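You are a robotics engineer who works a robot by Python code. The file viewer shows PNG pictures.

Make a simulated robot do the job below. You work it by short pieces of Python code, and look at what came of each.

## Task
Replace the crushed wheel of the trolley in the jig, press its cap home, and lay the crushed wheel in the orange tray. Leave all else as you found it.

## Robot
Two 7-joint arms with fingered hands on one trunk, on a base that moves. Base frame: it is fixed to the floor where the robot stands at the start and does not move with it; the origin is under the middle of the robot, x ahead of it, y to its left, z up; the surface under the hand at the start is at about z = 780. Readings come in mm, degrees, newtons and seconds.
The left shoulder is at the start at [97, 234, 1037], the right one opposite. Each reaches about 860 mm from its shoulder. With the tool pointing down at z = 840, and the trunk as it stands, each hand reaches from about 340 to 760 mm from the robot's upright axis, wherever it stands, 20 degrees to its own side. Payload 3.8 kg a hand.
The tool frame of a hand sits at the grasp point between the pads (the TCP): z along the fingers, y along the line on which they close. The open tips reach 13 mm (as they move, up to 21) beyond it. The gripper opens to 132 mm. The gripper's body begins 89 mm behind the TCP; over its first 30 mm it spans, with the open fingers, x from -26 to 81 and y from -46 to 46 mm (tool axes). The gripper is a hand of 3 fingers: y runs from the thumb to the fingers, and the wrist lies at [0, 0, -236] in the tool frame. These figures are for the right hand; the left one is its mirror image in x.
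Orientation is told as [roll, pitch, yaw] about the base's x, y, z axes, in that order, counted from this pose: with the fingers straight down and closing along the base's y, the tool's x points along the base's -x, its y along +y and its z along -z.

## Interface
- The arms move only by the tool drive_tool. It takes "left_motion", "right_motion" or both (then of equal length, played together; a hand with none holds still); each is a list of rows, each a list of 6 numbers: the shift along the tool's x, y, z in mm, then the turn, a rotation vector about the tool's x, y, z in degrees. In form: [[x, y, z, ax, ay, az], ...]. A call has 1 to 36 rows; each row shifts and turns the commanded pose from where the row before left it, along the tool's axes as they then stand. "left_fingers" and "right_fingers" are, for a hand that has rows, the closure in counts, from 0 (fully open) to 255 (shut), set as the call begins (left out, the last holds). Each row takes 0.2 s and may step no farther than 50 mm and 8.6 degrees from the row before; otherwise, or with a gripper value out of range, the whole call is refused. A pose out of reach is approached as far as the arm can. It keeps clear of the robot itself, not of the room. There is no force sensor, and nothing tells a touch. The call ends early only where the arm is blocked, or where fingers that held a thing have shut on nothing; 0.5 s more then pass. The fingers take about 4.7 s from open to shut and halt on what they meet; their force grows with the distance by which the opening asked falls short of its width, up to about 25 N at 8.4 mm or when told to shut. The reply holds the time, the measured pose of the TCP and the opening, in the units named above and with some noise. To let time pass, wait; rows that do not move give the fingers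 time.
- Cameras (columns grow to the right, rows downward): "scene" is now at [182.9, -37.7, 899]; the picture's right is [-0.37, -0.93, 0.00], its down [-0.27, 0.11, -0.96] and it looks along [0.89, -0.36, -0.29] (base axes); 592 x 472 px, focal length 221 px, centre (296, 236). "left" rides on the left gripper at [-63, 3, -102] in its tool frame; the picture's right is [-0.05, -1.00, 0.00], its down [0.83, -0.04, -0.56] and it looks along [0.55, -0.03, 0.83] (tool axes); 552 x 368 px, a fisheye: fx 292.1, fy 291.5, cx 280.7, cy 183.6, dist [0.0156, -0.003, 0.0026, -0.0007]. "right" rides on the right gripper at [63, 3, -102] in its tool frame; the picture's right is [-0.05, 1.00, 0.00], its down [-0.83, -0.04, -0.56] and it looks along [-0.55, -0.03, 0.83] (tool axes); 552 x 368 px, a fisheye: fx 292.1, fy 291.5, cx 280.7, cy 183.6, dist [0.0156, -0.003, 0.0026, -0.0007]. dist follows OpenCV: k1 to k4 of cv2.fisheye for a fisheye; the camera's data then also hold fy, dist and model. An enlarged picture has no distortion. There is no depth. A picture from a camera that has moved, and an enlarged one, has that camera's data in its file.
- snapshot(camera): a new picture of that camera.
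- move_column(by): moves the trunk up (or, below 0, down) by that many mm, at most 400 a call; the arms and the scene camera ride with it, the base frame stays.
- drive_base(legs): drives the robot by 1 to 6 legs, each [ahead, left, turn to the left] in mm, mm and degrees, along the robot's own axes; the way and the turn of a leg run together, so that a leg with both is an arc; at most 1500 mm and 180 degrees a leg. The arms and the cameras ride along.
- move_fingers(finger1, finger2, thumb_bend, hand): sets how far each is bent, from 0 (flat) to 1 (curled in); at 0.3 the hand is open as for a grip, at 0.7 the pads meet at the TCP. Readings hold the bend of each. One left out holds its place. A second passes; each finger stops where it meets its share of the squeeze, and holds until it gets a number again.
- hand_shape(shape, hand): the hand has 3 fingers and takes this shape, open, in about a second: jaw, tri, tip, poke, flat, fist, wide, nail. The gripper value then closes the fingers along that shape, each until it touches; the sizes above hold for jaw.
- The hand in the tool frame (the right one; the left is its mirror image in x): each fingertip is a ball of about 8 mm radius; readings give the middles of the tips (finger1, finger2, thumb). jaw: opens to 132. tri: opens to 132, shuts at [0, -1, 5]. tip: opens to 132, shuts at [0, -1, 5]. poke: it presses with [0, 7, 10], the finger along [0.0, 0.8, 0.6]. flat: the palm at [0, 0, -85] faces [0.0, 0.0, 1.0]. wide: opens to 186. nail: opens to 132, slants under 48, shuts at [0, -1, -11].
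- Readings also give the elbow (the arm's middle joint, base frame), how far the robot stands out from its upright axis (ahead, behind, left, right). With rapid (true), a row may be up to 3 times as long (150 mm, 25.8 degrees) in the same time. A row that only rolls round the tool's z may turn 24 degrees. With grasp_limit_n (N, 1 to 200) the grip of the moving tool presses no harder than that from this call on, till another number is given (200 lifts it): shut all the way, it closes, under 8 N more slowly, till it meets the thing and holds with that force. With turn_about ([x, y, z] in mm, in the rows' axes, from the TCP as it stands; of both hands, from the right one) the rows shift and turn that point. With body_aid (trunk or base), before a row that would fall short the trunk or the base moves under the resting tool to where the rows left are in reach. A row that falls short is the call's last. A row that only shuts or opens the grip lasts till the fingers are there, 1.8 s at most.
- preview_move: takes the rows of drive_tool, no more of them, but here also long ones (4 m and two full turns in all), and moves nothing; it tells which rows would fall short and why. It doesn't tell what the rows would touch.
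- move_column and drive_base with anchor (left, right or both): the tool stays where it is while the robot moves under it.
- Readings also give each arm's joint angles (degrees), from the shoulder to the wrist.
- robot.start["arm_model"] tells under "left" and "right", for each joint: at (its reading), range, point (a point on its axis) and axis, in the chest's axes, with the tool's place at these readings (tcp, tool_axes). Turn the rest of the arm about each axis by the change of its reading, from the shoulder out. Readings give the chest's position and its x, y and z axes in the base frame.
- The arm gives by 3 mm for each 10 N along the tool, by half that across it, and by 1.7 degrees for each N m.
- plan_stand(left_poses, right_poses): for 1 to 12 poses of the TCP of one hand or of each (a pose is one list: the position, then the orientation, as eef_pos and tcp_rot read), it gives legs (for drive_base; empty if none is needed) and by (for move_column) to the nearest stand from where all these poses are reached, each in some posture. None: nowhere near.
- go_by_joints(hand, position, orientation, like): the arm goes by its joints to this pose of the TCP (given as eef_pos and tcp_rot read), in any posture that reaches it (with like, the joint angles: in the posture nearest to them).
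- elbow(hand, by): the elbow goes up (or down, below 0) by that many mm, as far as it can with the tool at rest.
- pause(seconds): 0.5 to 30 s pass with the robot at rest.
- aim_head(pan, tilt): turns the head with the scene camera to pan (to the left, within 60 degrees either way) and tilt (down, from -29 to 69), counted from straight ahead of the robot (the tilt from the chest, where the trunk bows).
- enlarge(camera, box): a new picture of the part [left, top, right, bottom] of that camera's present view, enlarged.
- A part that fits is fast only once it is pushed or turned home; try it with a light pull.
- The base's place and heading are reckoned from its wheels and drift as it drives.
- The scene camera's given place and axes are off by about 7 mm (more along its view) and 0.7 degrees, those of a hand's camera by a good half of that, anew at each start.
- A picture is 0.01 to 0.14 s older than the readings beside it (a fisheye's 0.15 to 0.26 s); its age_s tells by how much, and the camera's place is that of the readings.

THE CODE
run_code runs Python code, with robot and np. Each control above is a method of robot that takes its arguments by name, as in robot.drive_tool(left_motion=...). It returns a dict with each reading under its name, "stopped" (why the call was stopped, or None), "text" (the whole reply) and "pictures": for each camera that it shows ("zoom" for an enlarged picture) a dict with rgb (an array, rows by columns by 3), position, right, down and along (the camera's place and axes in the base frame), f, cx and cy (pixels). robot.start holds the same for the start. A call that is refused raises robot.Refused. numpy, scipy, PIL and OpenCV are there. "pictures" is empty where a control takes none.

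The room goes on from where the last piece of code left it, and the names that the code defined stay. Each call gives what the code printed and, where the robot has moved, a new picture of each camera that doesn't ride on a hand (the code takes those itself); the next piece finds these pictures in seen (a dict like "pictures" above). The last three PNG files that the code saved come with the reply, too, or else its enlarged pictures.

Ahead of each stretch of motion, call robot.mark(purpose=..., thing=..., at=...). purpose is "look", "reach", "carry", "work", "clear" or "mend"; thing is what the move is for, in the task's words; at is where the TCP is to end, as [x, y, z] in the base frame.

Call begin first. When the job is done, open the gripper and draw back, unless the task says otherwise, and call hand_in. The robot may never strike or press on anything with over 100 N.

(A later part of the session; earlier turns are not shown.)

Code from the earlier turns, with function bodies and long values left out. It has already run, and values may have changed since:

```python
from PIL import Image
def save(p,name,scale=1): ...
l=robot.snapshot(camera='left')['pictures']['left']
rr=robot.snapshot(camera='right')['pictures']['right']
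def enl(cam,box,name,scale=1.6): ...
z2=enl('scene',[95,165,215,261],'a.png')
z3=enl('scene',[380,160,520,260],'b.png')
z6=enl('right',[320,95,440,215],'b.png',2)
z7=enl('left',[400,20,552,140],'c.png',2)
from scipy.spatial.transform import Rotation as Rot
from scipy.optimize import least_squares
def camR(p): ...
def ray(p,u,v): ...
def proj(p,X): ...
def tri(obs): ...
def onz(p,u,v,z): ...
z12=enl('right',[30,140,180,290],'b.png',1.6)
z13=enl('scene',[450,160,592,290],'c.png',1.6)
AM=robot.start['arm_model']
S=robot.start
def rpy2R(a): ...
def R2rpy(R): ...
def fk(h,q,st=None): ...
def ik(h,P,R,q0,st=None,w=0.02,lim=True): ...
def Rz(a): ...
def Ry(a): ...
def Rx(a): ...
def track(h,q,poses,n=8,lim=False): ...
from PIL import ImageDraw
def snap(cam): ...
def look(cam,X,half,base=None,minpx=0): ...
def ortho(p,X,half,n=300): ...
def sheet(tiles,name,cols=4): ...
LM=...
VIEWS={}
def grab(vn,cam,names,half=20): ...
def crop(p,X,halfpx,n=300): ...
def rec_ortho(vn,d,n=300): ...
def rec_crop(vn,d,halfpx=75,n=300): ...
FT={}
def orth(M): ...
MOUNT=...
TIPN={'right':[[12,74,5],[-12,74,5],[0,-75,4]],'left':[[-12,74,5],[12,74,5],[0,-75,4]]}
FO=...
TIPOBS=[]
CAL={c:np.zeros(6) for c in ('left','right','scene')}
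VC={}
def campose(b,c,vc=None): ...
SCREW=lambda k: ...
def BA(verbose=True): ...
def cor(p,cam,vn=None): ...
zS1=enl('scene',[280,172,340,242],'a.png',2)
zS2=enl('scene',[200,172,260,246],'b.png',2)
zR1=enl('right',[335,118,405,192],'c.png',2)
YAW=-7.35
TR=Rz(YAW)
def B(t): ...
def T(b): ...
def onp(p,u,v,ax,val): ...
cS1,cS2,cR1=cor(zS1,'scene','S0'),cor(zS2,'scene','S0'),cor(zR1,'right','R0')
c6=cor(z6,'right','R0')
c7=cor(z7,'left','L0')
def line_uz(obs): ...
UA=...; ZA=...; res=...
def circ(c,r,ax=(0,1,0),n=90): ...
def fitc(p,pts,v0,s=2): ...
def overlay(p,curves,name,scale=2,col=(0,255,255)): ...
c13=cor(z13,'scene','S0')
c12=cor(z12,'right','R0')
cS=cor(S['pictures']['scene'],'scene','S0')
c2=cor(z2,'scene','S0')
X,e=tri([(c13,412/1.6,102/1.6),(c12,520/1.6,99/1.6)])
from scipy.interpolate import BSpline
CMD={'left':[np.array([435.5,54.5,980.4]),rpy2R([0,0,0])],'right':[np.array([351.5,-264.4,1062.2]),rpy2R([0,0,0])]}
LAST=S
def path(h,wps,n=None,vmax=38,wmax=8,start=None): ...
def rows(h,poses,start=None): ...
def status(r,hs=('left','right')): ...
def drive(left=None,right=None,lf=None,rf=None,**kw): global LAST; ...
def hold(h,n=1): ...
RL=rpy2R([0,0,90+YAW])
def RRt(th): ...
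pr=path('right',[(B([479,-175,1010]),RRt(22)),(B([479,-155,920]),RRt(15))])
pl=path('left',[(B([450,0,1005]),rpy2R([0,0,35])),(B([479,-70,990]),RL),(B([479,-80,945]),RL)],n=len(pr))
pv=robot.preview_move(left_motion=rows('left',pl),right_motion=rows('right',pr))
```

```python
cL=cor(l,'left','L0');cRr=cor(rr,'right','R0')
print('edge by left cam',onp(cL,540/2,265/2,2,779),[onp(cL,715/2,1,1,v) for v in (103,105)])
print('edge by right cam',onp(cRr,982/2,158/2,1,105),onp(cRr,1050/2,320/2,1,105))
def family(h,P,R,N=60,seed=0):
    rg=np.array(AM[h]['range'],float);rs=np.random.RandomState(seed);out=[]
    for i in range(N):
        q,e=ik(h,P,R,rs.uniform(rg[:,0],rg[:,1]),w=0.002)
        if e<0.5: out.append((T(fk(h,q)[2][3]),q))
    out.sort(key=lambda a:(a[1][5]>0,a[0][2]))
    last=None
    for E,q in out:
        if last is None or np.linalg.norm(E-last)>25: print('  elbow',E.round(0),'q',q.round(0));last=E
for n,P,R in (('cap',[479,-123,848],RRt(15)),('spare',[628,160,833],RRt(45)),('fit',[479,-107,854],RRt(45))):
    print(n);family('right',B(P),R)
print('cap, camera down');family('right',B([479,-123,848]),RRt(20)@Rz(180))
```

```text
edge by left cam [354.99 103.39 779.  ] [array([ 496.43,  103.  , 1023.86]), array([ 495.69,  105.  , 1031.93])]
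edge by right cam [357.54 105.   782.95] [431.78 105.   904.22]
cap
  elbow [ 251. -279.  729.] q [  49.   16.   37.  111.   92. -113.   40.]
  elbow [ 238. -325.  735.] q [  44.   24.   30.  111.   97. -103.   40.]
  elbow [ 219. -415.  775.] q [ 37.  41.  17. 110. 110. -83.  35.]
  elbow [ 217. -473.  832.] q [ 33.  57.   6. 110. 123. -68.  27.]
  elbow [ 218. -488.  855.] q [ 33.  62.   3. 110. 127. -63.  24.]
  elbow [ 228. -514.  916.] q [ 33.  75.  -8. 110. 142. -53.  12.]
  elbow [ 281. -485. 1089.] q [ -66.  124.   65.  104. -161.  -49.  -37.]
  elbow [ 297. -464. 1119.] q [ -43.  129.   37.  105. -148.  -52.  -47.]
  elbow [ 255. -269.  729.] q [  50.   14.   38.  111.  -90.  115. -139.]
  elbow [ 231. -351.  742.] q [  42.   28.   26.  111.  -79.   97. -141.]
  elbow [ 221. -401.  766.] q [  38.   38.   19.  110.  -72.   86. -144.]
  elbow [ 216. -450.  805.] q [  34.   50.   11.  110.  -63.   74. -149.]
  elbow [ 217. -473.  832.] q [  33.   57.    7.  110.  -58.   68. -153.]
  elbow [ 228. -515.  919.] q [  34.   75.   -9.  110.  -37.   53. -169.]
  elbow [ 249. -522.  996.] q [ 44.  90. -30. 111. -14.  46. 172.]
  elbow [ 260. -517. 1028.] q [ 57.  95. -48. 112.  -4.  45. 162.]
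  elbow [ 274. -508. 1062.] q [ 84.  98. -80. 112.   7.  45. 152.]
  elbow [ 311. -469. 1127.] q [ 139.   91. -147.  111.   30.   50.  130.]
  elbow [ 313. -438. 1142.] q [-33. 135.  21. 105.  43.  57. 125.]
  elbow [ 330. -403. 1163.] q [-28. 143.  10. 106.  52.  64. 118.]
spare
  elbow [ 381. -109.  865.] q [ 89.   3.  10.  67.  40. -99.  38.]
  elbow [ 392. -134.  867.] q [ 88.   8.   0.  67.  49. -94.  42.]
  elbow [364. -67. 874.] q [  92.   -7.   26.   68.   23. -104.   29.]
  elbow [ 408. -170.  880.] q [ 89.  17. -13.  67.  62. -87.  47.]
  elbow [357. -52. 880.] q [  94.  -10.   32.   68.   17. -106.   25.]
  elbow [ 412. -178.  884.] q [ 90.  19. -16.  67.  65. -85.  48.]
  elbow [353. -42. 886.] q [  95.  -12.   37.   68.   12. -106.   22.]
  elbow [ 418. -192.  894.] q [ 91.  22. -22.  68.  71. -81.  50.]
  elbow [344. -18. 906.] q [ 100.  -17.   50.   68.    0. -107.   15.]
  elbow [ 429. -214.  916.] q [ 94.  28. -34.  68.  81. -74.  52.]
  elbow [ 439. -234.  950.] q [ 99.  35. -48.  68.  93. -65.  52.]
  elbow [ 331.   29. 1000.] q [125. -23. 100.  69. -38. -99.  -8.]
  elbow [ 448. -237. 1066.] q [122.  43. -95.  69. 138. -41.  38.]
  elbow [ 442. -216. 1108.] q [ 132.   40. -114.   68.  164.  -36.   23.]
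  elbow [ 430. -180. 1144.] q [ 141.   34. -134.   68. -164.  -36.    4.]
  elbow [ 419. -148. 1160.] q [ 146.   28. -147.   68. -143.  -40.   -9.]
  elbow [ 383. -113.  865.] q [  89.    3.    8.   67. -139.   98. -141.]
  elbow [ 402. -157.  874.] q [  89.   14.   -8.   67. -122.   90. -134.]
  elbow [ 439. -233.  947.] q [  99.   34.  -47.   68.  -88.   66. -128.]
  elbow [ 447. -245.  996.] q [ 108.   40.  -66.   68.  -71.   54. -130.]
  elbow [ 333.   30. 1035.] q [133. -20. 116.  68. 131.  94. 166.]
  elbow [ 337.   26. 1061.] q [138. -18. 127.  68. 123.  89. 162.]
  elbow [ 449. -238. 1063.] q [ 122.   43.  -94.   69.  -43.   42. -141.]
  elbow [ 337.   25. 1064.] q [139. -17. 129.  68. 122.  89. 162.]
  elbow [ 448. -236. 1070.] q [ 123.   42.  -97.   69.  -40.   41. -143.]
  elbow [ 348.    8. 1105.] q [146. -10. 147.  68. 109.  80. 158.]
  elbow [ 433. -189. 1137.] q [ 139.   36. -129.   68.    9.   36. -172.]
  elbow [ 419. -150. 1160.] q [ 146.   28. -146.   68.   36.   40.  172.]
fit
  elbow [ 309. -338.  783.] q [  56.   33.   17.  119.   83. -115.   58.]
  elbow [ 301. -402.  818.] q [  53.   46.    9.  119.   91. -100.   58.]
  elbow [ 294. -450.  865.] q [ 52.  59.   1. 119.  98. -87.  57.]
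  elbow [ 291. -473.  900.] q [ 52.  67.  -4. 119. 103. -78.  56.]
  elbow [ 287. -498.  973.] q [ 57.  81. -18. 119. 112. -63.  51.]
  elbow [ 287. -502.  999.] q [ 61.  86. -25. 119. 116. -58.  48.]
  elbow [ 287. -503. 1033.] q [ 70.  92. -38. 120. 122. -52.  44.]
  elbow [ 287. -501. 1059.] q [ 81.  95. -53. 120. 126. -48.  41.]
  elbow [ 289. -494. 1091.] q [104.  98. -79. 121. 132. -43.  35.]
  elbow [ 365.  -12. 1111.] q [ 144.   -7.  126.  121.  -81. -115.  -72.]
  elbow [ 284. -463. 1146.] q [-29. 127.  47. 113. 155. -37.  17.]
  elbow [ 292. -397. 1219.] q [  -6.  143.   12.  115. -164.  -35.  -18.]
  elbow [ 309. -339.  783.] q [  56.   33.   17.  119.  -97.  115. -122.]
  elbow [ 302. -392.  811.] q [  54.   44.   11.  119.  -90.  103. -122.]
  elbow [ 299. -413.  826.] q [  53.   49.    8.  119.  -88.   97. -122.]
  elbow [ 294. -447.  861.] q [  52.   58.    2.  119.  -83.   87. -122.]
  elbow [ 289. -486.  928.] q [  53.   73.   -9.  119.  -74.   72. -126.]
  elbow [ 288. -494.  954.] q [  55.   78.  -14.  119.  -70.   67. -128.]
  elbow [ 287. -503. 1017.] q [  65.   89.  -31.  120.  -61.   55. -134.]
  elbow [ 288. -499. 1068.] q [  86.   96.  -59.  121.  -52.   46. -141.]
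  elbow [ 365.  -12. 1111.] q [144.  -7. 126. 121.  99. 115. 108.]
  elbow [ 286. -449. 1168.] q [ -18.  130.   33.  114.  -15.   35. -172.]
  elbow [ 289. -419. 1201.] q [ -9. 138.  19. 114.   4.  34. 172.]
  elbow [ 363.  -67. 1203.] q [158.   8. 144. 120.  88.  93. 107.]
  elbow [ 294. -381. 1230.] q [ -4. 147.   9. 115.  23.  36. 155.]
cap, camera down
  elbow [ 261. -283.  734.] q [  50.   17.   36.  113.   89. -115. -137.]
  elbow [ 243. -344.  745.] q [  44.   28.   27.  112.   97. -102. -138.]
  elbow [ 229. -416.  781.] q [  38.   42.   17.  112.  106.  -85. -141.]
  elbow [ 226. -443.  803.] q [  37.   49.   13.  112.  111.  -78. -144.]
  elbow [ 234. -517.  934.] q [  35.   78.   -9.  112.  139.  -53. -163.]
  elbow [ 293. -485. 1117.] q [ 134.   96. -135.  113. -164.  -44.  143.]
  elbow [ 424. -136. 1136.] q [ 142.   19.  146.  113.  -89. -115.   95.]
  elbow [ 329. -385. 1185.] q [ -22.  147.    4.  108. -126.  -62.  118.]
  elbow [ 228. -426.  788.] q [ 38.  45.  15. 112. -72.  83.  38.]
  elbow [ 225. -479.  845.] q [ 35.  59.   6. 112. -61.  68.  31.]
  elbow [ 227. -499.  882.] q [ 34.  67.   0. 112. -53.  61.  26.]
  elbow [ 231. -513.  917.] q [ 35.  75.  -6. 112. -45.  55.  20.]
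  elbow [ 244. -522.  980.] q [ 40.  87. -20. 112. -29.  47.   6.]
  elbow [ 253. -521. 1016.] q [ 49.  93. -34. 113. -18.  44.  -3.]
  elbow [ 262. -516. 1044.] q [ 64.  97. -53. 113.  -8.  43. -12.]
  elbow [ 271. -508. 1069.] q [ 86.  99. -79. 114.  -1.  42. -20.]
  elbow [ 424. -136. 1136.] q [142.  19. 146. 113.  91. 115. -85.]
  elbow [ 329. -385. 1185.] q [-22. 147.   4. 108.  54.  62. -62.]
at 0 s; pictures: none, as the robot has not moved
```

```python
def boxd(p,lo,hi): return np.linalg.norm(np.maximum(0,np.maximum(np.array(lo)-p,p-np.array(hi))),axis=-1)
def clr(q,st=None):
    P,R,pts=fk('right',q,st);pts=T(pts);s=np.linspace(0,1,30)[:,None]
    seg=pts[5]+(pts[4]-pts[5])*s
    return round(float(boxd(pts[5],[318,-680,700],[465,-419,882]))),round(float(boxd(seg,[318,-680,700],[465,-419,882]).min())),round(float(boxd(pts[3],[318,-680,700],[465,-419,882])))
def family(h,P,R,N=50,seed=0,zmin=930):
    rg=np.array(AM[h]['range'],float);rs=np.random.RandomState(seed);out=[]
    for i in range(N):
        q0=np.array([rs.uniform(30,140),85,0,110,rs.choice([140,-30]),0,rs.uniform(-150,150)]);q0[2]=25-q0[0]*1.2;q0[5]=-50 if q0[4]>0 else 50
        q,e=ik(h,P,R,q0,w=0.002)
        if e<0.5: out.append((T(fk(h,q)[2][3]),q))
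    out.sort(key=lambda a:(a[1][5]>0,a[0][2]));last=None
    for E,q in out:
        if E[2]>zmin and (last is None or np.linalg.norm(E-last)>22): print('  elbow',E.round(0),'q',q.round(0),clr(q));last=E
def RC(th): return rpy2R([90-th,0,YAW])
CAP=np.array([479,-116.5,846.2])
for th,off in ((22,22),(26,22),(30,26)):
    P=B(CAP)-RC(th)@np.array([0,off,5]);print(th,T(P));family('right',P,RC(th))
print('peg');family('right',B([613,-247,815]),rpy2R([-26,0,YAW]))
print('peg yaw -90');family('right',B([613,-247,815]),rpy2R([-26,0,YAW+60]))
```

```text
22 [ 479.   -129.38  827.67]
  elbow [ 232. -517.  931.] q [ 35.  78. -10. 111. 137. -53. -74.] (80, 36, 99)
  elbow [ 252. -521. 1007.] q [ 47.  92. -33. 112. 159. -44. -92.] (80, 60, 141)
  elbow [ 299. -482. 1115.] q [ 132.   95. -136.  112. -164.  -43. -129.] (80, 77, 233)
  elbow [ 246. -522.  988.] q [ 42.  88. -25. 111. -28.  46.  93.] (80, 55, 128)
  elbow [ 255. -520. 1015.] q [ 50.  93. -38. 112. -19.  44.  85.] (80, 62, 148)
  elbow [ 272. -509. 1060.] q [ 80.  98. -74. 113.  -4.  42.  71.] (80, 70, 184)
  elbow [ 281. -501. 1081.] q [ 102.   99. -100.  113.    3.   42.   64.] (80, 73, 202)
  elbow [ 291. -491. 1099.] q [ 121.   97. -122.  113.   10.   42.   57.] (80, 75, 219)
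  elbow [ 308. -471. 1129.] q [ 140.   92. -147.  112.   22.   44.   46.] (80, 78, 247)
26 [ 479.   -130.64  828.62]
  elbow [ 236. -517.  936.] q [ 36.  78.  -9. 112. 132. -54. -68.] (92, 47, 98)
  elbow [ 256. -519. 1024.] q [ 52.  94. -38. 113. 156. -43. -88.] (92, 77, 155)
  elbow [ 262. -515. 1046.] q [ 64.  97. -53. 114. 163. -41. -95.] (92, 81, 173)
  elbow [ 249. -522. 1001.] q [ 44.  91. -27. 113. -31.  45.  98.] (92, 71, 138)
  elbow [ 256. -519. 1026.] q [ 53.  95. -39. 113. -24.  43.  91.] (92, 77, 157)
  elbow [ 270. -509. 1068.] q [ 84.  99. -76. 114. -10.  40.  78.] (92, 85, 192)
  elbow [ 278. -501. 1087.] q [ 106.  100. -101.  114.   -4.   40.   71.] (92, 88, 209)
  elbow [ 287. -492. 1106.] q [ 125.   98. -124.  114.    3.   40.   64.] (92, 89, 226)
  elbow [ 301. -474. 1134.] q [ 143.   93. -147.  113.   15.   41.   53.] (92, 91, 252)
30 [ 479.   -133.83  826.18]
  elbow [ 238. -515.  932.] q [ 36.  77.  -7. 113. 126. -57. -62.] (103, 49, 95)
  elbow [ 245. -522.  979.] q [ 40.  86. -17. 113. 136. -50. -70.] (103, 73, 122)
  elbow [ 258. -518. 1035.] q [ 56.  96. -41. 114. 151. -43. -83.] (103, 90, 165)
  elbow [ 264. -513. 1056.] q [ 70.  99. -58. 115. 158. -41. -90.] (103, 94, 183)
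  elbow [ 252. -521. 1011.] q [ 47.  92. -28. 114. -36.  46. 103.] (103, 83, 145)
  elbow [ 257. -518. 1034.] q [ 56.  96. -40. 114. -29.  43.  97.] (103, 89, 164)
  elbow [ 269. -509. 1073.] q [ 87. 100. -77. 115. -17.  39.  85.] (103, 97, 197)
  elbow [ 283. -493. 1109.] q [ 127.   99. -123.  115.   -5.   38.   72.] (103, 101, 229)
  elbow [ 293. -481. 1130.] q [ 142.   95. -142.  114.    4.   38.   64.] (103, 102, 249)
peg
  elbow [ 415. -367. 1013.] q [ 102.   62.  -62.   86.   70. -114.  -40.] (345, 177, 141)
  elbow [ 415. -367. 1037.] q [ 107.   64.  -72.   86.   76. -109.  -38.] (345, 191, 163)
  elbow [ 415. -364. 1065.] q [ 115.   65.  -83.   86.   81. -103.  -37.] (345, 209, 191)
  elbow [ 413. -349. 1113.] q [ 128.   64. -105.   86.   91.  -92.  -36.] (345, 246, 242)
  elbow [ 412. -338. 1133.] q [ 134.   63. -114.   86.   96.  -87.  -37.] (345, 263, 264)
  elbow [ 410. -320. 1158.] q [ 141.   60. -126.   86.  102.  -81.  -38.] (345, 285, 293)
  elbow [ 408. -302. 1176.] q [ 146.   57. -135.   86.  108.  -76.  -39.] (345, 302, 317)
  elbow [ 414. -366. 1007.] q [ 100.   61.  -60.   86. -111.  115.  140.] (345, 174, 136)
  elbow [ 415. -367. 1045.] q [ 109.   64.  -75.   86. -103.  107.  142.] (345, 196, 171)
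  elbow [ 413. -347. 1116.] q [ 129.   64. -106.   86.  -88.   92.  144.] (345, 248, 245)
  elbow [ 412. -335. 1138.] q [ 135.   62. -116.   86.  -83.   86.  143.] (345, 267, 270)
  elbow [ 410. -318. 1161.] q [ 141.   59. -127.   86.  -77.   80.  142.] (345, 288, 297)
  elbow [ 404. -271. 1199.] q [ 151.   51. -147.   86.  -63.   68.  138.] (345, 322, 350)
peg yaw -90
  elbow [ 359. -441.  982.] q [ 82.  73. -41. 111.  58. -99. -92.] (273, 122, 100)
  elbow [ 359. -444. 1006.] q [ 87.  76. -50. 111.  62. -95. -90.] (273, 137, 124)
  elbow [ 360. -445. 1032.] q [ 94.  79. -60. 111.  65. -90. -87.] (273, 155, 150)
  elbow [ 360. -444. 1058.] q [103.  81. -72. 112.  67. -85. -85.] (273, 173, 176)
  elbow [ 360. -439. 1087.] q [114.  82. -86. 112.  70. -80. -83.] (273, 194, 205)
  elbow [ 360. -431. 1110.] q [124.  82. -99. 112.  72. -75. -81.] (273, 211, 228)
  elbow [ 360. -416. 1145.] q [ 138.   80. -117.  111.   75.  -68.  -79.] (273, 234, 263)
  elbow [ 338. -371. 1183.] q [-26. 147.  41. 103.  89. -55. -82.] (273, 258, 305)
  elbow [ 360. -363. 1214.] q [ 158.   68. -147.  110.   83.  -50.  -75.] (273, 266, 336)
  elbow [ 359. -443.  993.] q [  84.   74.  -45.  111. -120.   97.   89.] (273, 129, 111)
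  elbow [ 360. -446. 1029.] q [  93.   79.  -59.  111. -116.   91.   92.] (273, 153, 147)
  elbow [ 360. -437. 1091.] q [ 116.   82.  -89.  112. -110.   79.   97.] (273, 198, 209)
  elbow [ 360. -430. 1116.] q [ 126.   82. -101.  112. -108.   74.   99.] (273, 215, 234)
  elbow [ 360. -414. 1150.] q [ 139.   79. -119.  111. -104.   67.  101.] (273, 236, 268)
  elbow [ 338. -371. 1183.] q [-25. 147.  41. 103. -91.  55.  98.] (273, 258, 305)
  elbow [ 360. -372. 1205.] q [ 156.   70. -144.  111.  -98.   53.  104.] (273, 263, 326)
at 0 s; pictures: none, as the robot has not moved
```

```python
PRE=B([479,-160,915]);
q0=np.array(S['right_joint angles']);q1,e=ik('right',PRE,RC(23),np.array([66,100,-52,113,150,-40,-85.]));print(q1,e)
for s in np.linspace(0,1,9):
    q=q0+(q1-q0)*s;P,R,pts=fk('right',q);print(T(P).round(0),R2rpy(R).round(0),'wrist',T(pts[5]).round(0),'elbow',T(pts[3]).round(0),clr(q))
family('right',PRE,RC(23))
P=B(CAP)-RC(19)@np.array([0,-13,7]);print(T(P));family('right',P,RC(19))
```

```text
[ 31.94 100.84  -8.4  111.36 164.   -52.3  -85.71] 0.03922413143529873
[ 382. -217. 1062.] [ 0. -0. -0.] wrist [ 382. -217. 1299.] elbow [ 230. -459. 1210.] (463, 372, 339)
[ 388. -211. 1042.] [9. 3. 2.] wrist [ 406. -246. 1275.] elbow [ 227. -473. 1195.] (429, 352, 326)
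[ 395. -203. 1023.] [19.  4.  4.] wrist [ 426. -274. 1246.] elbow [ 224. -485. 1178.] (392, 330, 311)
[ 405. -194. 1007.] [28.  4.  5.] wrist [ 443. -301. 1214.] elbow [ 223. -496. 1161.] (352, 306, 295)
[ 416. -185.  991.] [38.  3.  5.] wrist [ 457. -325. 1178.] elbow [ 222. -506. 1142.] (311, 280, 277)
[ 430. -177.  976.] [47.  2.  3.] wrist [ 468. -345. 1138.] elbow [ 222. -514. 1122.] (267, 252, 259)
[ 446. -170.  959.] [54.  1.  1.] wrist [ 475. -361. 1096.] elbow [ 222. -521. 1102.] (222, 218, 240)
[ 463. -165.  939.] [61.  0. -3.] wrist [ 479. -372. 1052.] elbow [ 224. -526. 1081.] (177, 176, 220)
[ 479. -160.  915.] [67.  0. -7.] wrist [ 479. -378. 1007.] elbow [ 226. -529. 1060.] (133, 132, 200)
  elbow [ 225. -525.  953.] q [ 32.  80.   8. 111. 138. -63. -63.] (133, 85, 117)
  elbow [ 226. -529. 1060.] q [ 32. 101.  -8. 111. 164. -52. -86.] (133, 132, 200)
  elbow [ 269. -428. 1214.] q [   1.  139.   -7.  109. -143.  -60. -133.] (133, 133, 335)
  elbow [ 227. -526. 1071.] q [ 34. 103. -13. 112. -13.  52.  91.] (133, 133, 210)
  elbow [ 231. -520. 1096.] q [ 58. 108. -40. 113.  -6.  51.  85.] (133, 133, 231)
  elbow [ 236. -513. 1118.] q [ 151.  108. -138.  113.   -5.   50.   79.] (133, 133, 250)
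[ 479.   -118.89  860.77]
  elbow [ 235. -516.  931.] q [ 36.  77.  -7. 113. 138. -53. -71.] (96, 46, 96)
  elbow [ 252. -521. 1013.] q [ 47.  93. -30. 113. 162. -44. -91.] (96, 79, 147)
  elbow [ 290. -486. 1119.] q [ 135.   97. -135.  114. -164.  -44. -126.] (96, 94, 239)
  elbow [ 321. -394. 1187.] q [ -20.  145.    5.  108. -128.  -61. -149.] (96, 96, 306)
  elbow [ 247. -522.  995.] q [ 43.  89. -23. 113. -24.  46.  94.] (96, 73, 133)
  elbow [ 254. -520. 1024.] q [ 51.  94. -35. 113. -15.  44.  86.] (96, 81, 155)
  elbow [ 268. -510. 1068.] q [ 83. 100. -74. 115.  -1.  42.  72.] (96, 89, 193)
  elbow [ 283. -495. 1104.] q [ 123.   99. -120.  114.   11.   43.   60.] (96, 93, 225)
  elbow [ 298. -476. 1135.] q [ 144.   94. -147.  113.   22.   45.   49.] (96, 95, 254)
at 0 s; pictures: none, as the robot has not moved
```

```python
PRE=B([479,-152,908])
q1,e=ik('right',PRE,RC(25),np.array([45,97,-24,113,150,-47,-80.]));print(q1,e,T(fk('right',q1)[2][3]),clr(q1))
robot.mark(purpose='reach',thing='cap of the crushed wheel',at=[float(x) for x in PRE])
r=robot.go_by_joints(hand='right',position=[float(x) for x in PRE],orientation=[float(x) for x in R2rpy(RC(25))],like=[float(x) for x in q1])
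CMD['right']=[PRE,RC(25)];LAST=r;status(r)
```

```text
[ 40.03 101.95 -17.03 112.88 162.7  -50.19 -84.59] 0.006982130835268799 [ 232.59 -525.39 1066.1 ] (137, 136, 203)
t 2.5 stopped None chest [51.3, 0.2, 1027.7] [-1.1, 2.0, 0.2]
left T [424.33 109.89 980.3 ] dev [-0.62  0.12 -0.1 ] rot dev [ 0.01 -0.1   0.  ] w 131.9 [[-11.6, 74.7, 5.0], [11.9, 74.2, 5.7], [-0.1, -74.6, 3.5]] [0.3, 0.3, 0.3] 
   q [122.9, 48.7, -51.4, 105.2, -73.8, 112.7, -1.0] elbow T [ 356.1   372.31 1095.8 ]
right T [ 478.76 -151.09  907.6 ] dev [-0.24  0.91 -0.4 ] rot dev [-0.1  -0.1   0.05] w 131.8 [[11.9, 73.9, 4.9], [-11.9, 73.9, 5.5], [-0.3, -75.3, 4.1]] [0.3, 0.3, 0.3] 
   q [32.6, 93.7, -2.5, 112.6, 150.7, -54.0, -73.4] elbow T [ 229.27 -529.12 1017.8 ]
at 2 s; pictures: scene
```

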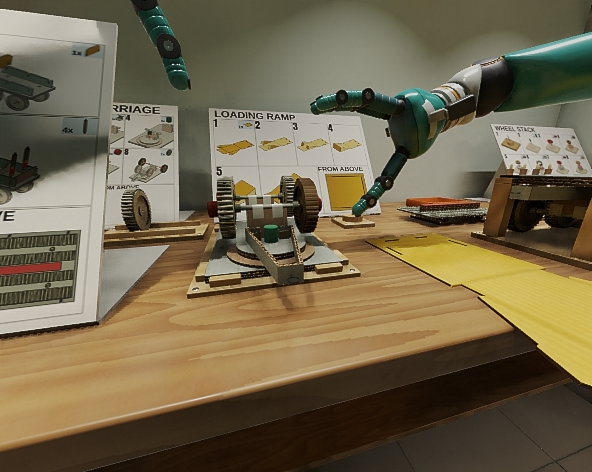

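```python
def crops(vn,halfpx=75):
    V=VIEWS[vn];return [(vn+' '+k,crop(cor(z,V['cam']),V['X'][k],halfpx)) for k,z in V['z'].items()]
def rec_crop(vn,d,halfpx=75,n=300):
    V=VIEWS[vn]
    for k,(x,y) in d.items():
        x%=n;y%=n;s=2*halfpx/n; z=V['z'][k]
        u,v=proj(cor(z,V['cam']),V['X'][k])[0]+np.array([x-(n-1)/2,y-(n-1)/2])*s
        V['obs'][k]=camR(z)@ray(z,u,v)[1]
grab('R1','right',['jNR','jNL','jFR','pNL','pFL','green']);grab('S1','scene',['jNR','jNL','pNL','kF','rNR','green'])
sheet(crops('R1')+crops('S1'),'a.png')
save(VIEWS['R1']['base'],'b.png',2)
zS3=enl('scene',[296,10,592,246],'c.png',2)
pts=fk('right',LAST['right_joint angles'],LAST)[2]
def tool(r,h): return np.array(r[h+'_eef_pos']),rpy2R(r[h+'_tcp_rot'])
def tips(r,h): P,R=tool(r,h);return T(P+np.array(r[h+'_fingertips'])@R.T)
c=cor(zS3,'scene');o=T(c['position']);W=T(pts[5]);E=T(pts[4])
overlay(c,[circ(t,8,t-o,30) for t in tips(LAST,'right')]+[circ(x,40,x-o) for x in (W,(W+E)/2)],'c.png')
```

```text
at 2 s; pictures: a.png, b.png, c.png
```

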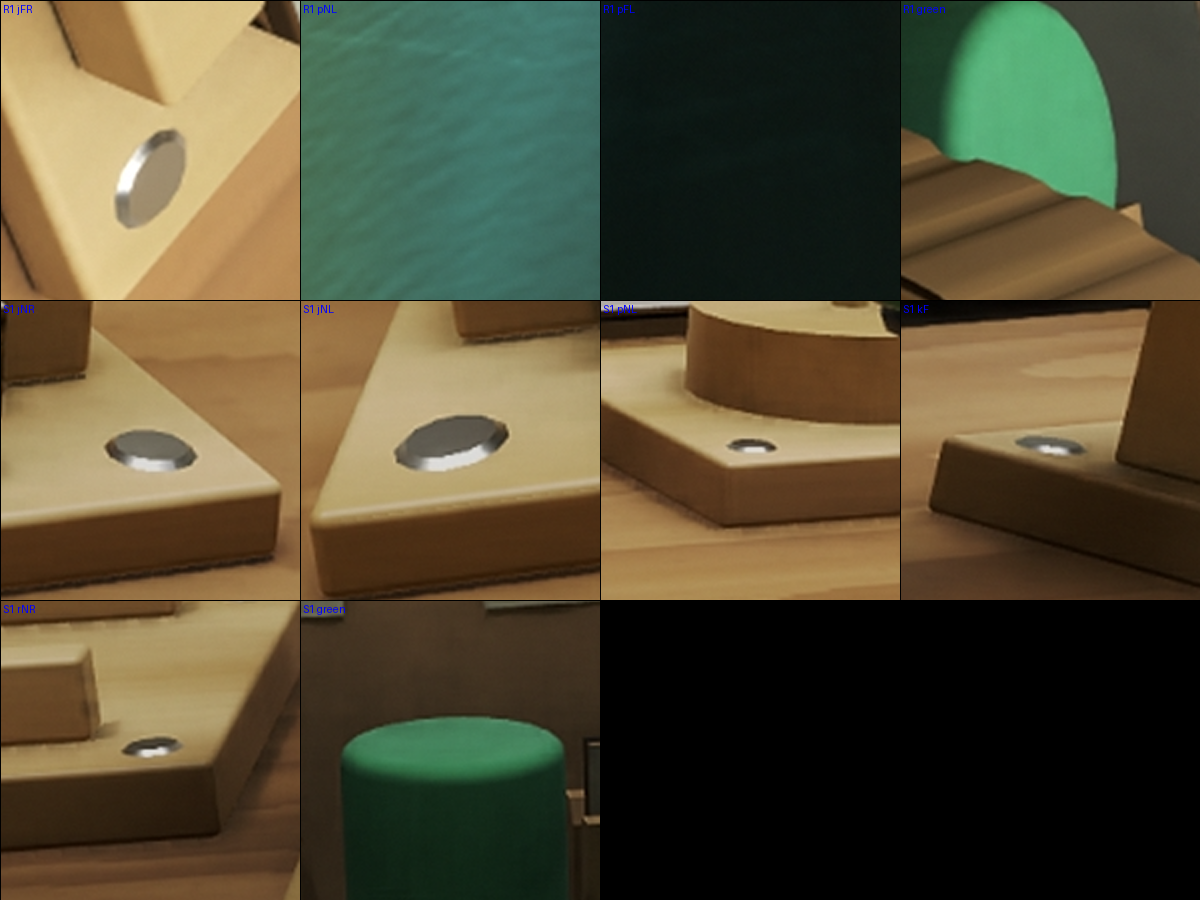

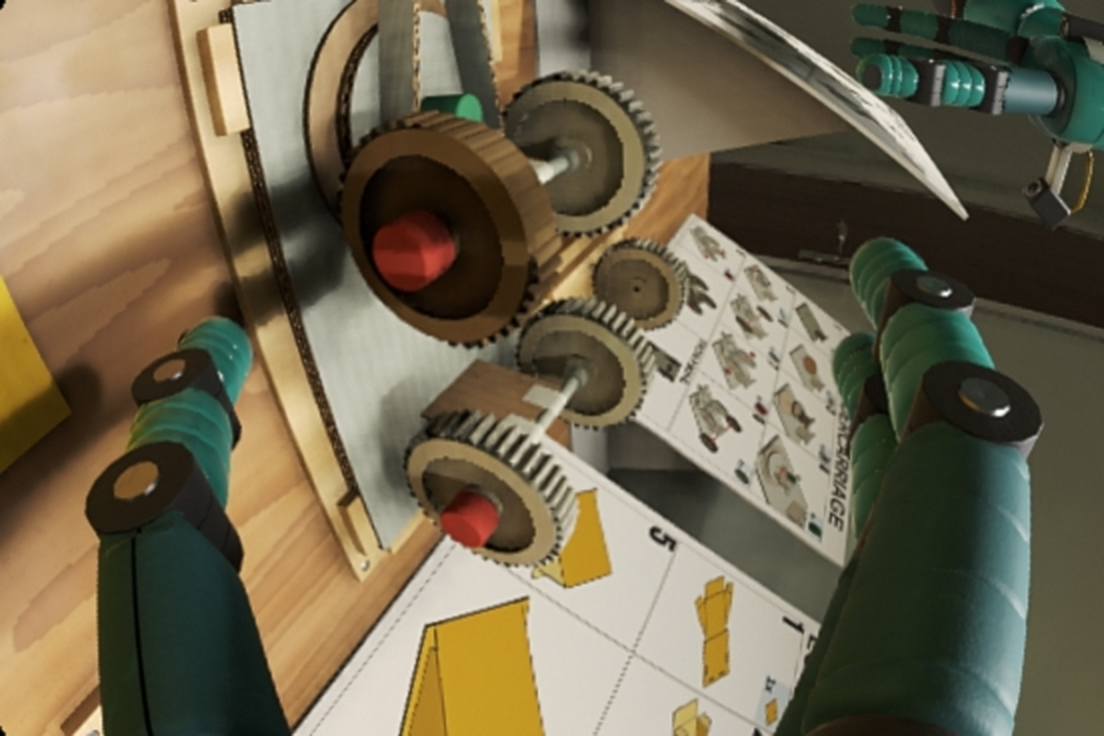

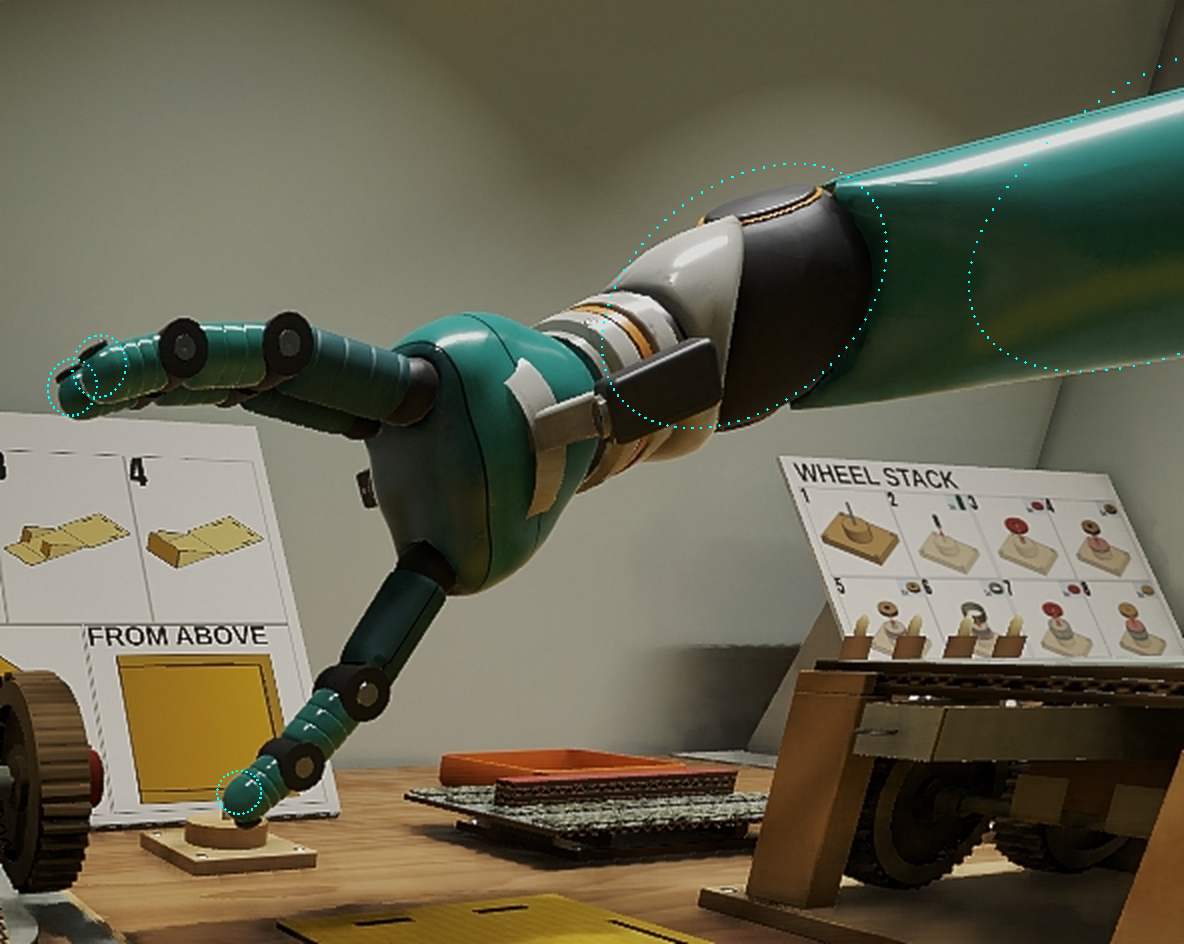

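```python
rec_crop('R1',dict(jFR=(150,178)));rec_crop('S1',dict(jNR=(151,452),jNL=(451,445),pNL=(751.5,446.5),kF=(1050,446.5),rNR=(151,748),green=(453,747)))
BA()
zR2=look('right',B([479,-105,846]),48)
WH=lambda c,ax=(0,1,0),sg=-1:[circ(np.array(c)+sg*8.85*np.array(ax),r,ax) for r in (27,35.2)]
overlay(cor(zR2,'right','R1'),WH([479,-98.6,846.2])+[circ([479,v,846.2],10.8,n=40) for v in (-107.5,-122)],'a.png')
zR3=look('right',B([628,160,825]),75);overlay(cor(zR3,'right','R1'),WH([628,168.5,824.9]),'b.png',1.6)
zR4=enl('right',[300,100,430,290],'c.png',1.8)
Image.open('c.png').rotate(120,expand=True,resample=Image.BICUBIC).save('c.png')
```

```text
R0 [ 0.18 -0.13 -0.08 -0.02  0.02 -0.02] {'jNR': 0.19, 'jNL': 0.12, 'jFR': 0.01, 'pNL': 0.14, 'pNR': 0.05, 'pFL': 0.08, 'pFR': 0.0, 'kF': 0.14, 'kN': 0.0, 'green': 0.09}
L0 [ 0.07 -0.12  0.23  0.01 -0.04 -0.03] {'jNR': 0.02, 'jNL': 0.01, 'green': 0.03}
S0 [-0.09  0.03 -0.09 -0.03  0.01 -0.01] {'jNR': 0.21, 'jNL': 0.11, 'pNL': 0.22, 'pNR': 0.06, 'pFL': 0.22, 'kF': 0.12, 'rNR': 0.06, 'rFR': 0.05, 'rFL': 0.04, 'green': 0.18}
R1 [-0.17  0.22 -0.14 -0.04  0.   -0.02] {'jFR': 0.04}
S1 [ 0.01  0.01  0.1   0.03  0.01 -0.  ] {'jNR': 0.23, 'jNL': 0.16, 'pNL': 0.07, 'kF': 0.1, 'rNR': 0.05, 'green': 0.11}
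cost 53.316885300170426 z 784.3452245629976
left [ 3.27  1.14 -5.55  0.09 -0.41 -0.44] +- [0.98 0.86 0.98 0.23 0.18 0.17]
right [ 3.78  1.54  4.87 -0.55 -0.03 -0.24] +- [0.89 0.8  1.04 0.18 0.17 0.15]
scene [-0.48  0.51 -6.06  0.17  0.56 -0.28] +- [1.13 1.21 1.2  0.08 0.18 0.09]
green [ 442.2  -104.25  825.17] +- [0.89 0.7  1.15]
jFR [ 621.85 -212.26  784.35] +- [1.54 0.98 1.27]
jNL [390.07 -13.   784.38] +- [0.97 0.77 1.27]
jNR [ 368.19 -178.7   784.28] +- [1.   0.79 1.28]
kF [ 408.57 -470.28  784.37] +- [1.44 1.87 1.28]
kN [ 261.84 -452.02  784.35] +- [1.57 1.94 1.28]
pFL [ 607.78 -300.13  784.31] +- [1.58 1.14 1.27]
pFR [ 600.51 -356.15  784.35] +- [1.65 1.31 1.28]
pNL [ 552.18 -293.14  784.39] +- [1.38 1.09 1.27]
pNR [ 544.9  -349.06  784.34] +- [1.45 1.27 1.27]
rFL [692.61 143.21 784.35] +- [2.18 1.73 1.28]
rFR [668.5  -21.76 784.35] +- [1.86 1.11 1.28]
rNR [594.25 -11.74 784.35] +- [1.47 0.98 1.28]
at 2 s; pictures: a.png, b.png, c.png
```

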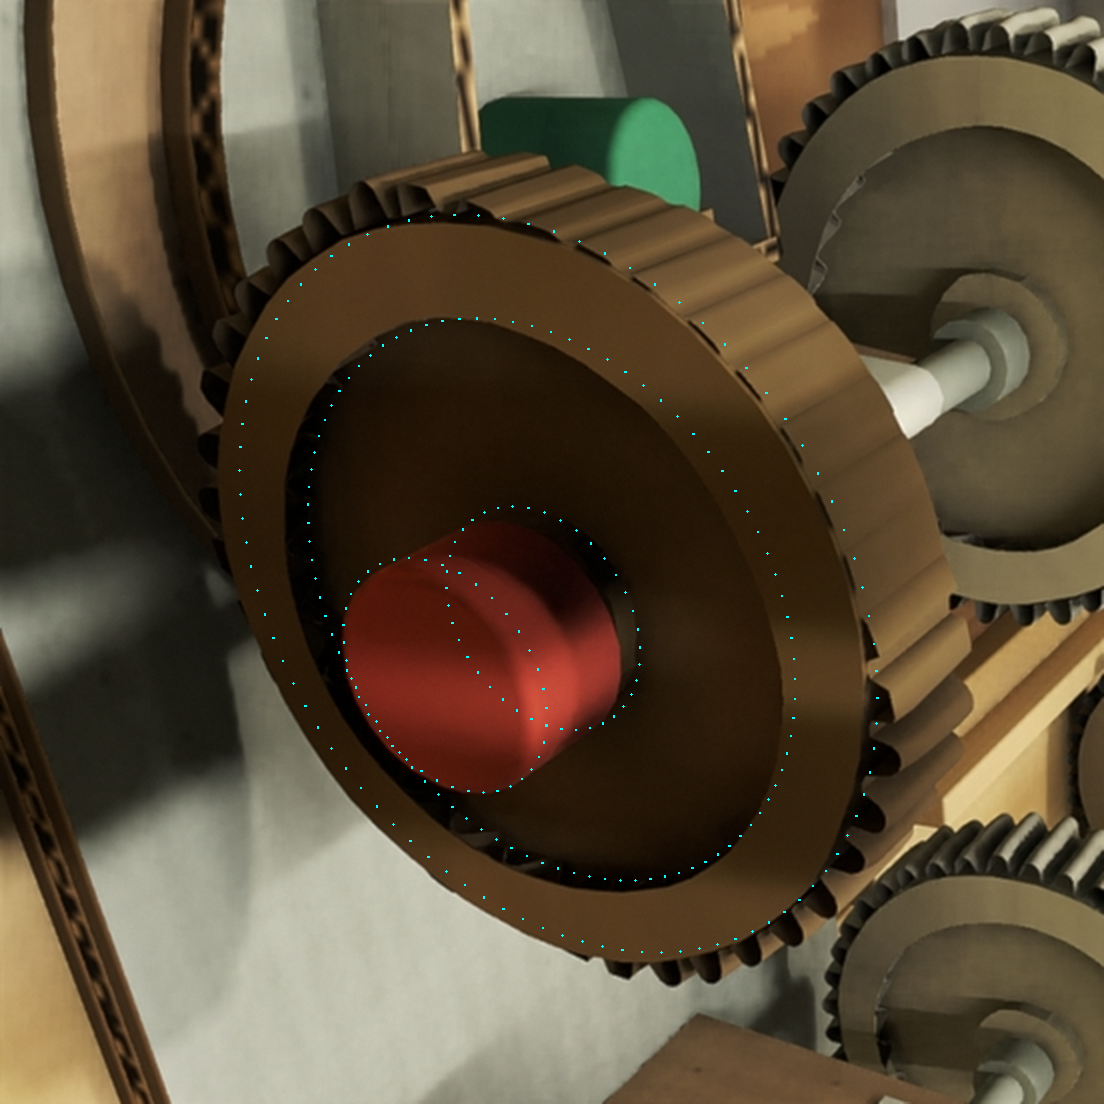

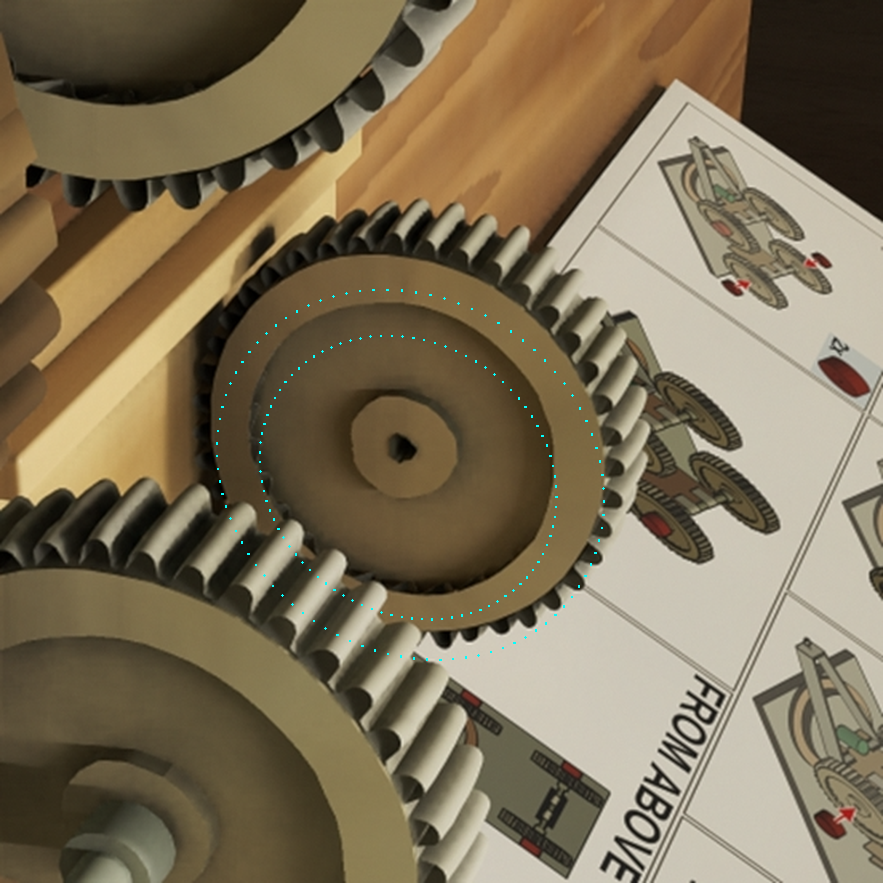

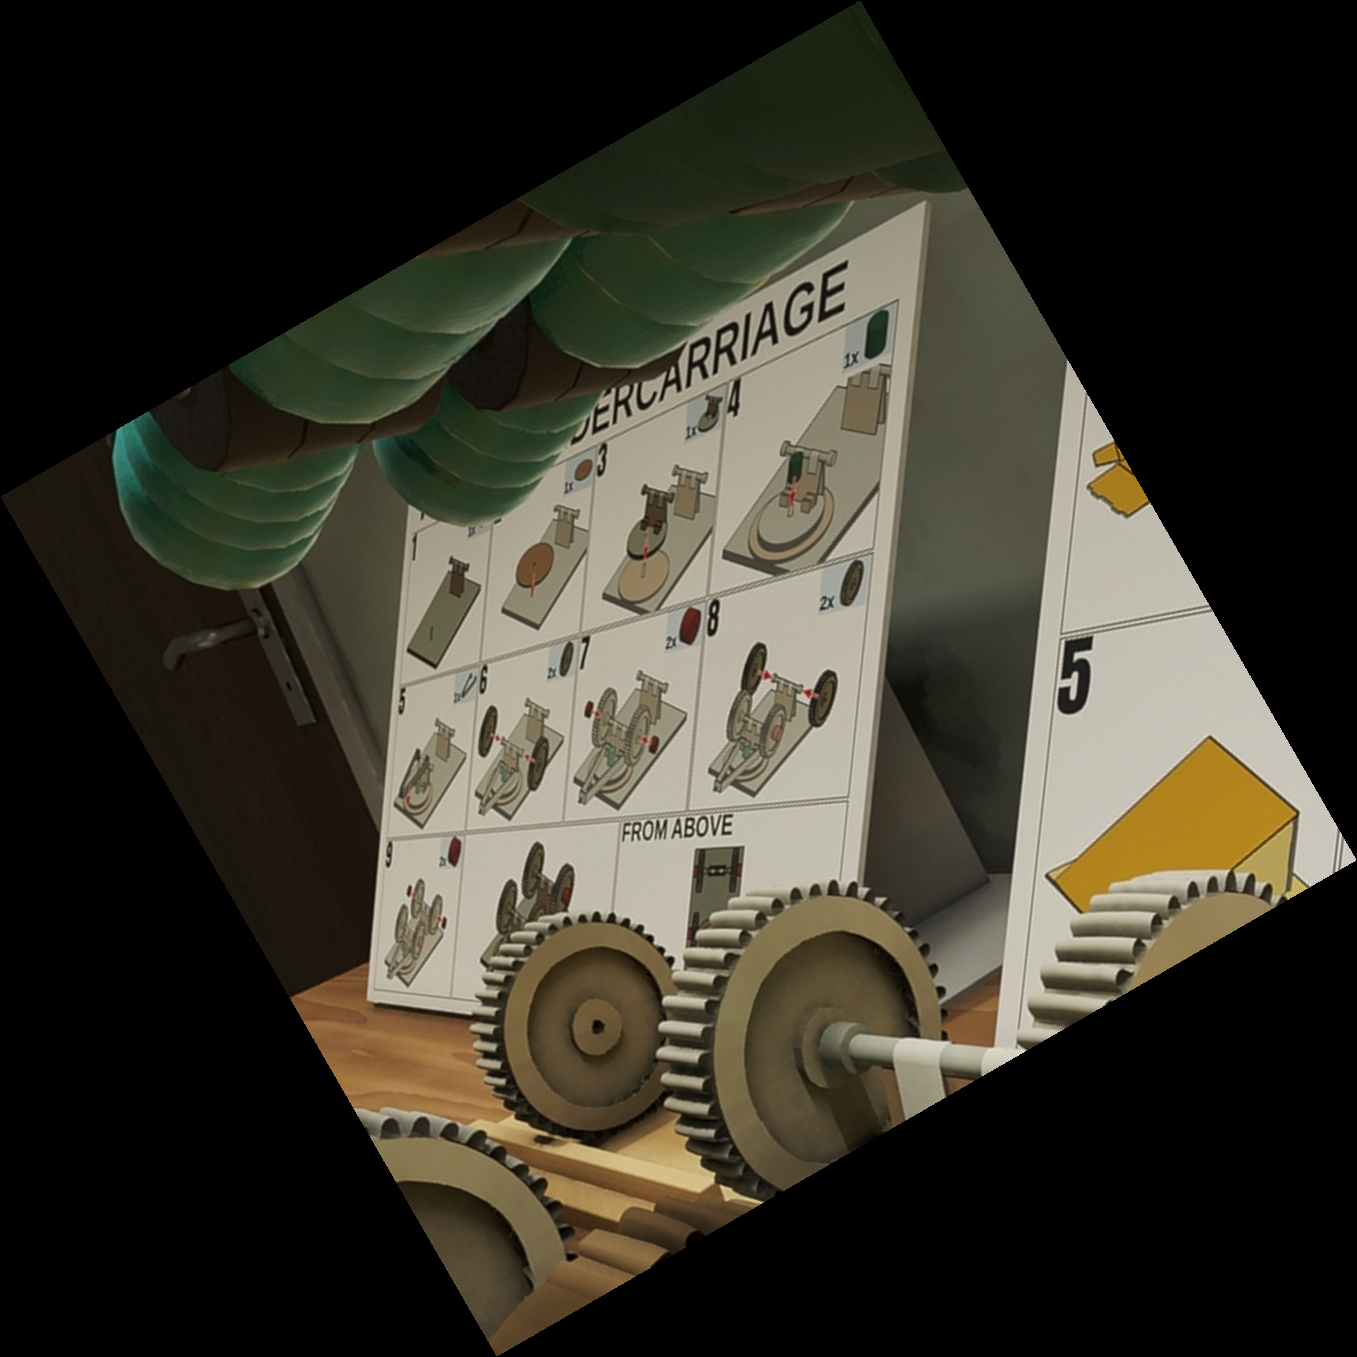

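```python
from scipy.ndimage import map_coordinates, gaussian_filter
def edges(p,C,w):
    """snap projected curve C (table frame, closed/ordered) to the strongest edge within w px"""
    if '_L' not in p: p['_L']=gaussian_filter(np.log(np.asarray(p['rgb']).astype(float)+12),(0.8,0.8,0))
    L=p['_L'];uv=proj(p,B(C));t=np.gradient(uv,axis=0);n=np.c_[t[:,1],-t[:,0]];n/=np.linalg.norm(n,axis=1)[:,None]+1e-9
    s=np.arange(-w-1,w+1.01,0.25);Q=uv[:,None,:]+n[:,None,:]*s[None,:,None]-0.5
    I=np.stack([map_coordinates(L[...,c],[Q[...,1],Q[...,0]],order=1,mode='nearest') for c in range(3)],-1)
    G=np.linalg.norm(I[:,8:]-I[:,:-8],axis=-1);j=G.argmax(1);g=G.max(1);H,W=L.shape[:2]
    ok=(g>0.06)&(j>0)&(j<G.shape[1]-1)&(uv[:,0]>3)&(uv[:,0]<W-3)&(uv[:,1]>3)&(uv[:,1]<H-3)
    return uv+n*s[4:-4][j][:,None],n,ok
def fitmodel(model,x0,prior=None,ws=(12,8,5,3,2),fs=0.7):
    """model(x)-> list of (picture, curve)"""
    x=np.array(x0,float)
    for w in ws:
        E=[edges(p,C,w) for p,C in model(x)]
        def f(x):
            r=[((proj(p,B(C))-e)*n).sum(1)[ok] for (p,C),(e,n,ok) in zip(model(x),E)]
            if prior is not None:r.append((x-x0)/np.array(prior))
            return np.concatenate(r)
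        s=least_squares(f,x,loss='cauchy',f_scale=max(fs,w/4));x=s.x
    return x,'n=%d/%d rms=%.2f'%(sum(ok.sum() for _,_,ok in E),sum(len(ok) for _,_,ok in E),np.sqrt(np.mean(s.fun**2)))
def addobs(vn,k,p,Xt):
    c=camR(p)@(B(Xt)-p['position']);VIEWS[vn]['obs'][k]=c/np.linalg.norm(c);LM.setdefault(k,B(Xt))
cR2=cor(zR2,'right','R1');cR1=cor(zR1,'right','R0');cR3=cor(zR3,'right','R1');c2=cor(z2,'scene','S0')
x,i=fitmodel(lambda x:[(p,circ(x[:3],r)) for p in (cR1,cR2) for r in x[3:]],[479,-108.3,845.5,27,35.2]);print(x,i)
RI,RO=x[3:]
for vn,p in (('R0',cR1),('R1',cR2)):
    y,i=fitmodel(lambda y:[(p,circ(y,r)) for r in (RI,RO)],x[:3],ws=(6,4,2));print(vn,y,i);addobs(vn,'wface',p,y)
X,e=tri([(cR3,402/1.6,448/1.6),(c2,379/1.6,376/1.6)]);print('hole',T(X),e)
for vn,p in (('S0',c2),('R1',cR3)):
    y,i=fitmodel(lambda y:[(p,circ(y,r)) for r in (RI,RO)],T(X),ws=(6,4,2));print(vn,y,i);addobs(vn,'spare',p,y)
pl=path('left',[(B([440,10,1000]),rpy2R([0,0,25])),(B([479,-85,990]),RL),(B([479,-92,935]),RL)])
print(robot.preview_move(left_motion=rows('left',pl))['text'])
robot.mark(purpose='reach',thing='crushed wheel',at=[float(x) for x in pl[-1][0]])
r=drive(left=pl+[pl[-1]],lf=62)
```

```text
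[ 479.93 -107.93  844.18   27.49   35.82] n=236/360 rms=0.95
R0 [ 480.42 -107.61  843.35] n=106/180 rms=0.85
R1 [ 479.78 -108.28  844.55] n=120/180 rms=1.05
hole [619.83 156.08 825.8 ] [0.4, 0.4]
S0 [626.32 157.31 824.91] n=161/180 rms=1.05
R1 [622.52 159.78 823.73] n=153/180 rms=0.85
every row is in reach
left fingertips at the last pose, as now bent (base frame): [[392.0, -131.0, 929.0], [389.0, -155.0, 929.0], [538.0, -162.0, 930.0]]
t 5.7 stopped None chest [50.5, 0.4, 1030.0] [-1.1, 2.0, 0.2]
left T [479.65 -91.49 934.5 ] dev [ 0.65  0.51 -0.5 ] rot dev [0.2  0.2  0.05] w 97.6 [[-11.5, 57.6, 5.2], [11.9, 57.6, 5.1], [-0.4, -57.9, 4.6]] [0.4, 0.4, 0.41] 
   q [142.7, 18.6, -82.3, 67.8, -68.0, 91.2, 72.4] elbow T [ 361.35  183.84 1154.2 ]
at 6 s; pictures: scene
```

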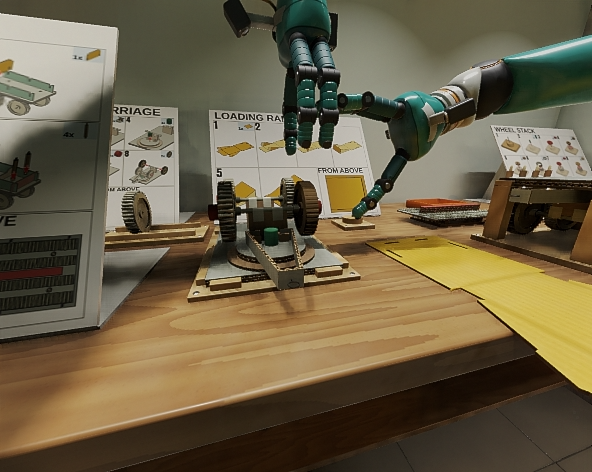

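```python
robot.mark(purpose='reach',thing='cap of the crushed wheel',at=[float(x) for x in B([479,-120,860])])
r=robot.move_fingers(finger1=0.75,finger2=0.75,thumb_bend=0.5,hand='right');LAST=r;status(r)
t=grab('L1','left',['jNR','jFR','pNL','pFL','pNR','pFR','kF','kN','green'])
sheet(crops('L1'),'a.png');save(VIEWS['L1']['base'],'b.png',2)
zS3=enl('scene',[270,70,470,250],'c.png',2)
c=cor(zS3,'scene');o=T(c['position'])
overlay(c,[circ(t,8,t-o,30) for t in np.r_[tips(LAST,'right'),tips(LAST,'left')]],'c.png')
```

```text
t 7.0 stopped None chest [50.5, 0.4, 1030.0] [-1.1, 2.0, 0.2]
left T [479.53 -91.4  934.7 ] dev [ 0.53  0.6  -0.3 ] rot dev [ 0.    0.2  -0.05] w 97.6 [[-11.5, 57.6, 5.2], [11.9, 57.6, 5.1], [-0.4, -57.9, 4.6]] [0.4, 0.4, 0.41] 
   q [142.7, 18.6, -82.3, 67.8, -68.0, 91.2, 72.4] elbow T [ 361.35  183.84 1154.2 ]
right T [ 478.99 -151.27  907.5 ] dev [-0.01  0.73 -0.5 ] rot dev [-0.1  -0.1   0.05] w 62.7 [[11.6, 17.5, 8.5], [-11.6, 18.2, 7.9], [0.9, -60.7, 6.5]] [0.63, 0.63, 0.47] 
   q [33.1, 93.2, -3.5, 112.4, 150.2, -54.0, -73.5] elbow T [ 231.33 -528.65 1016.5 ]
at 7 s; pictures: scene, a.png, b.png, c.png
```

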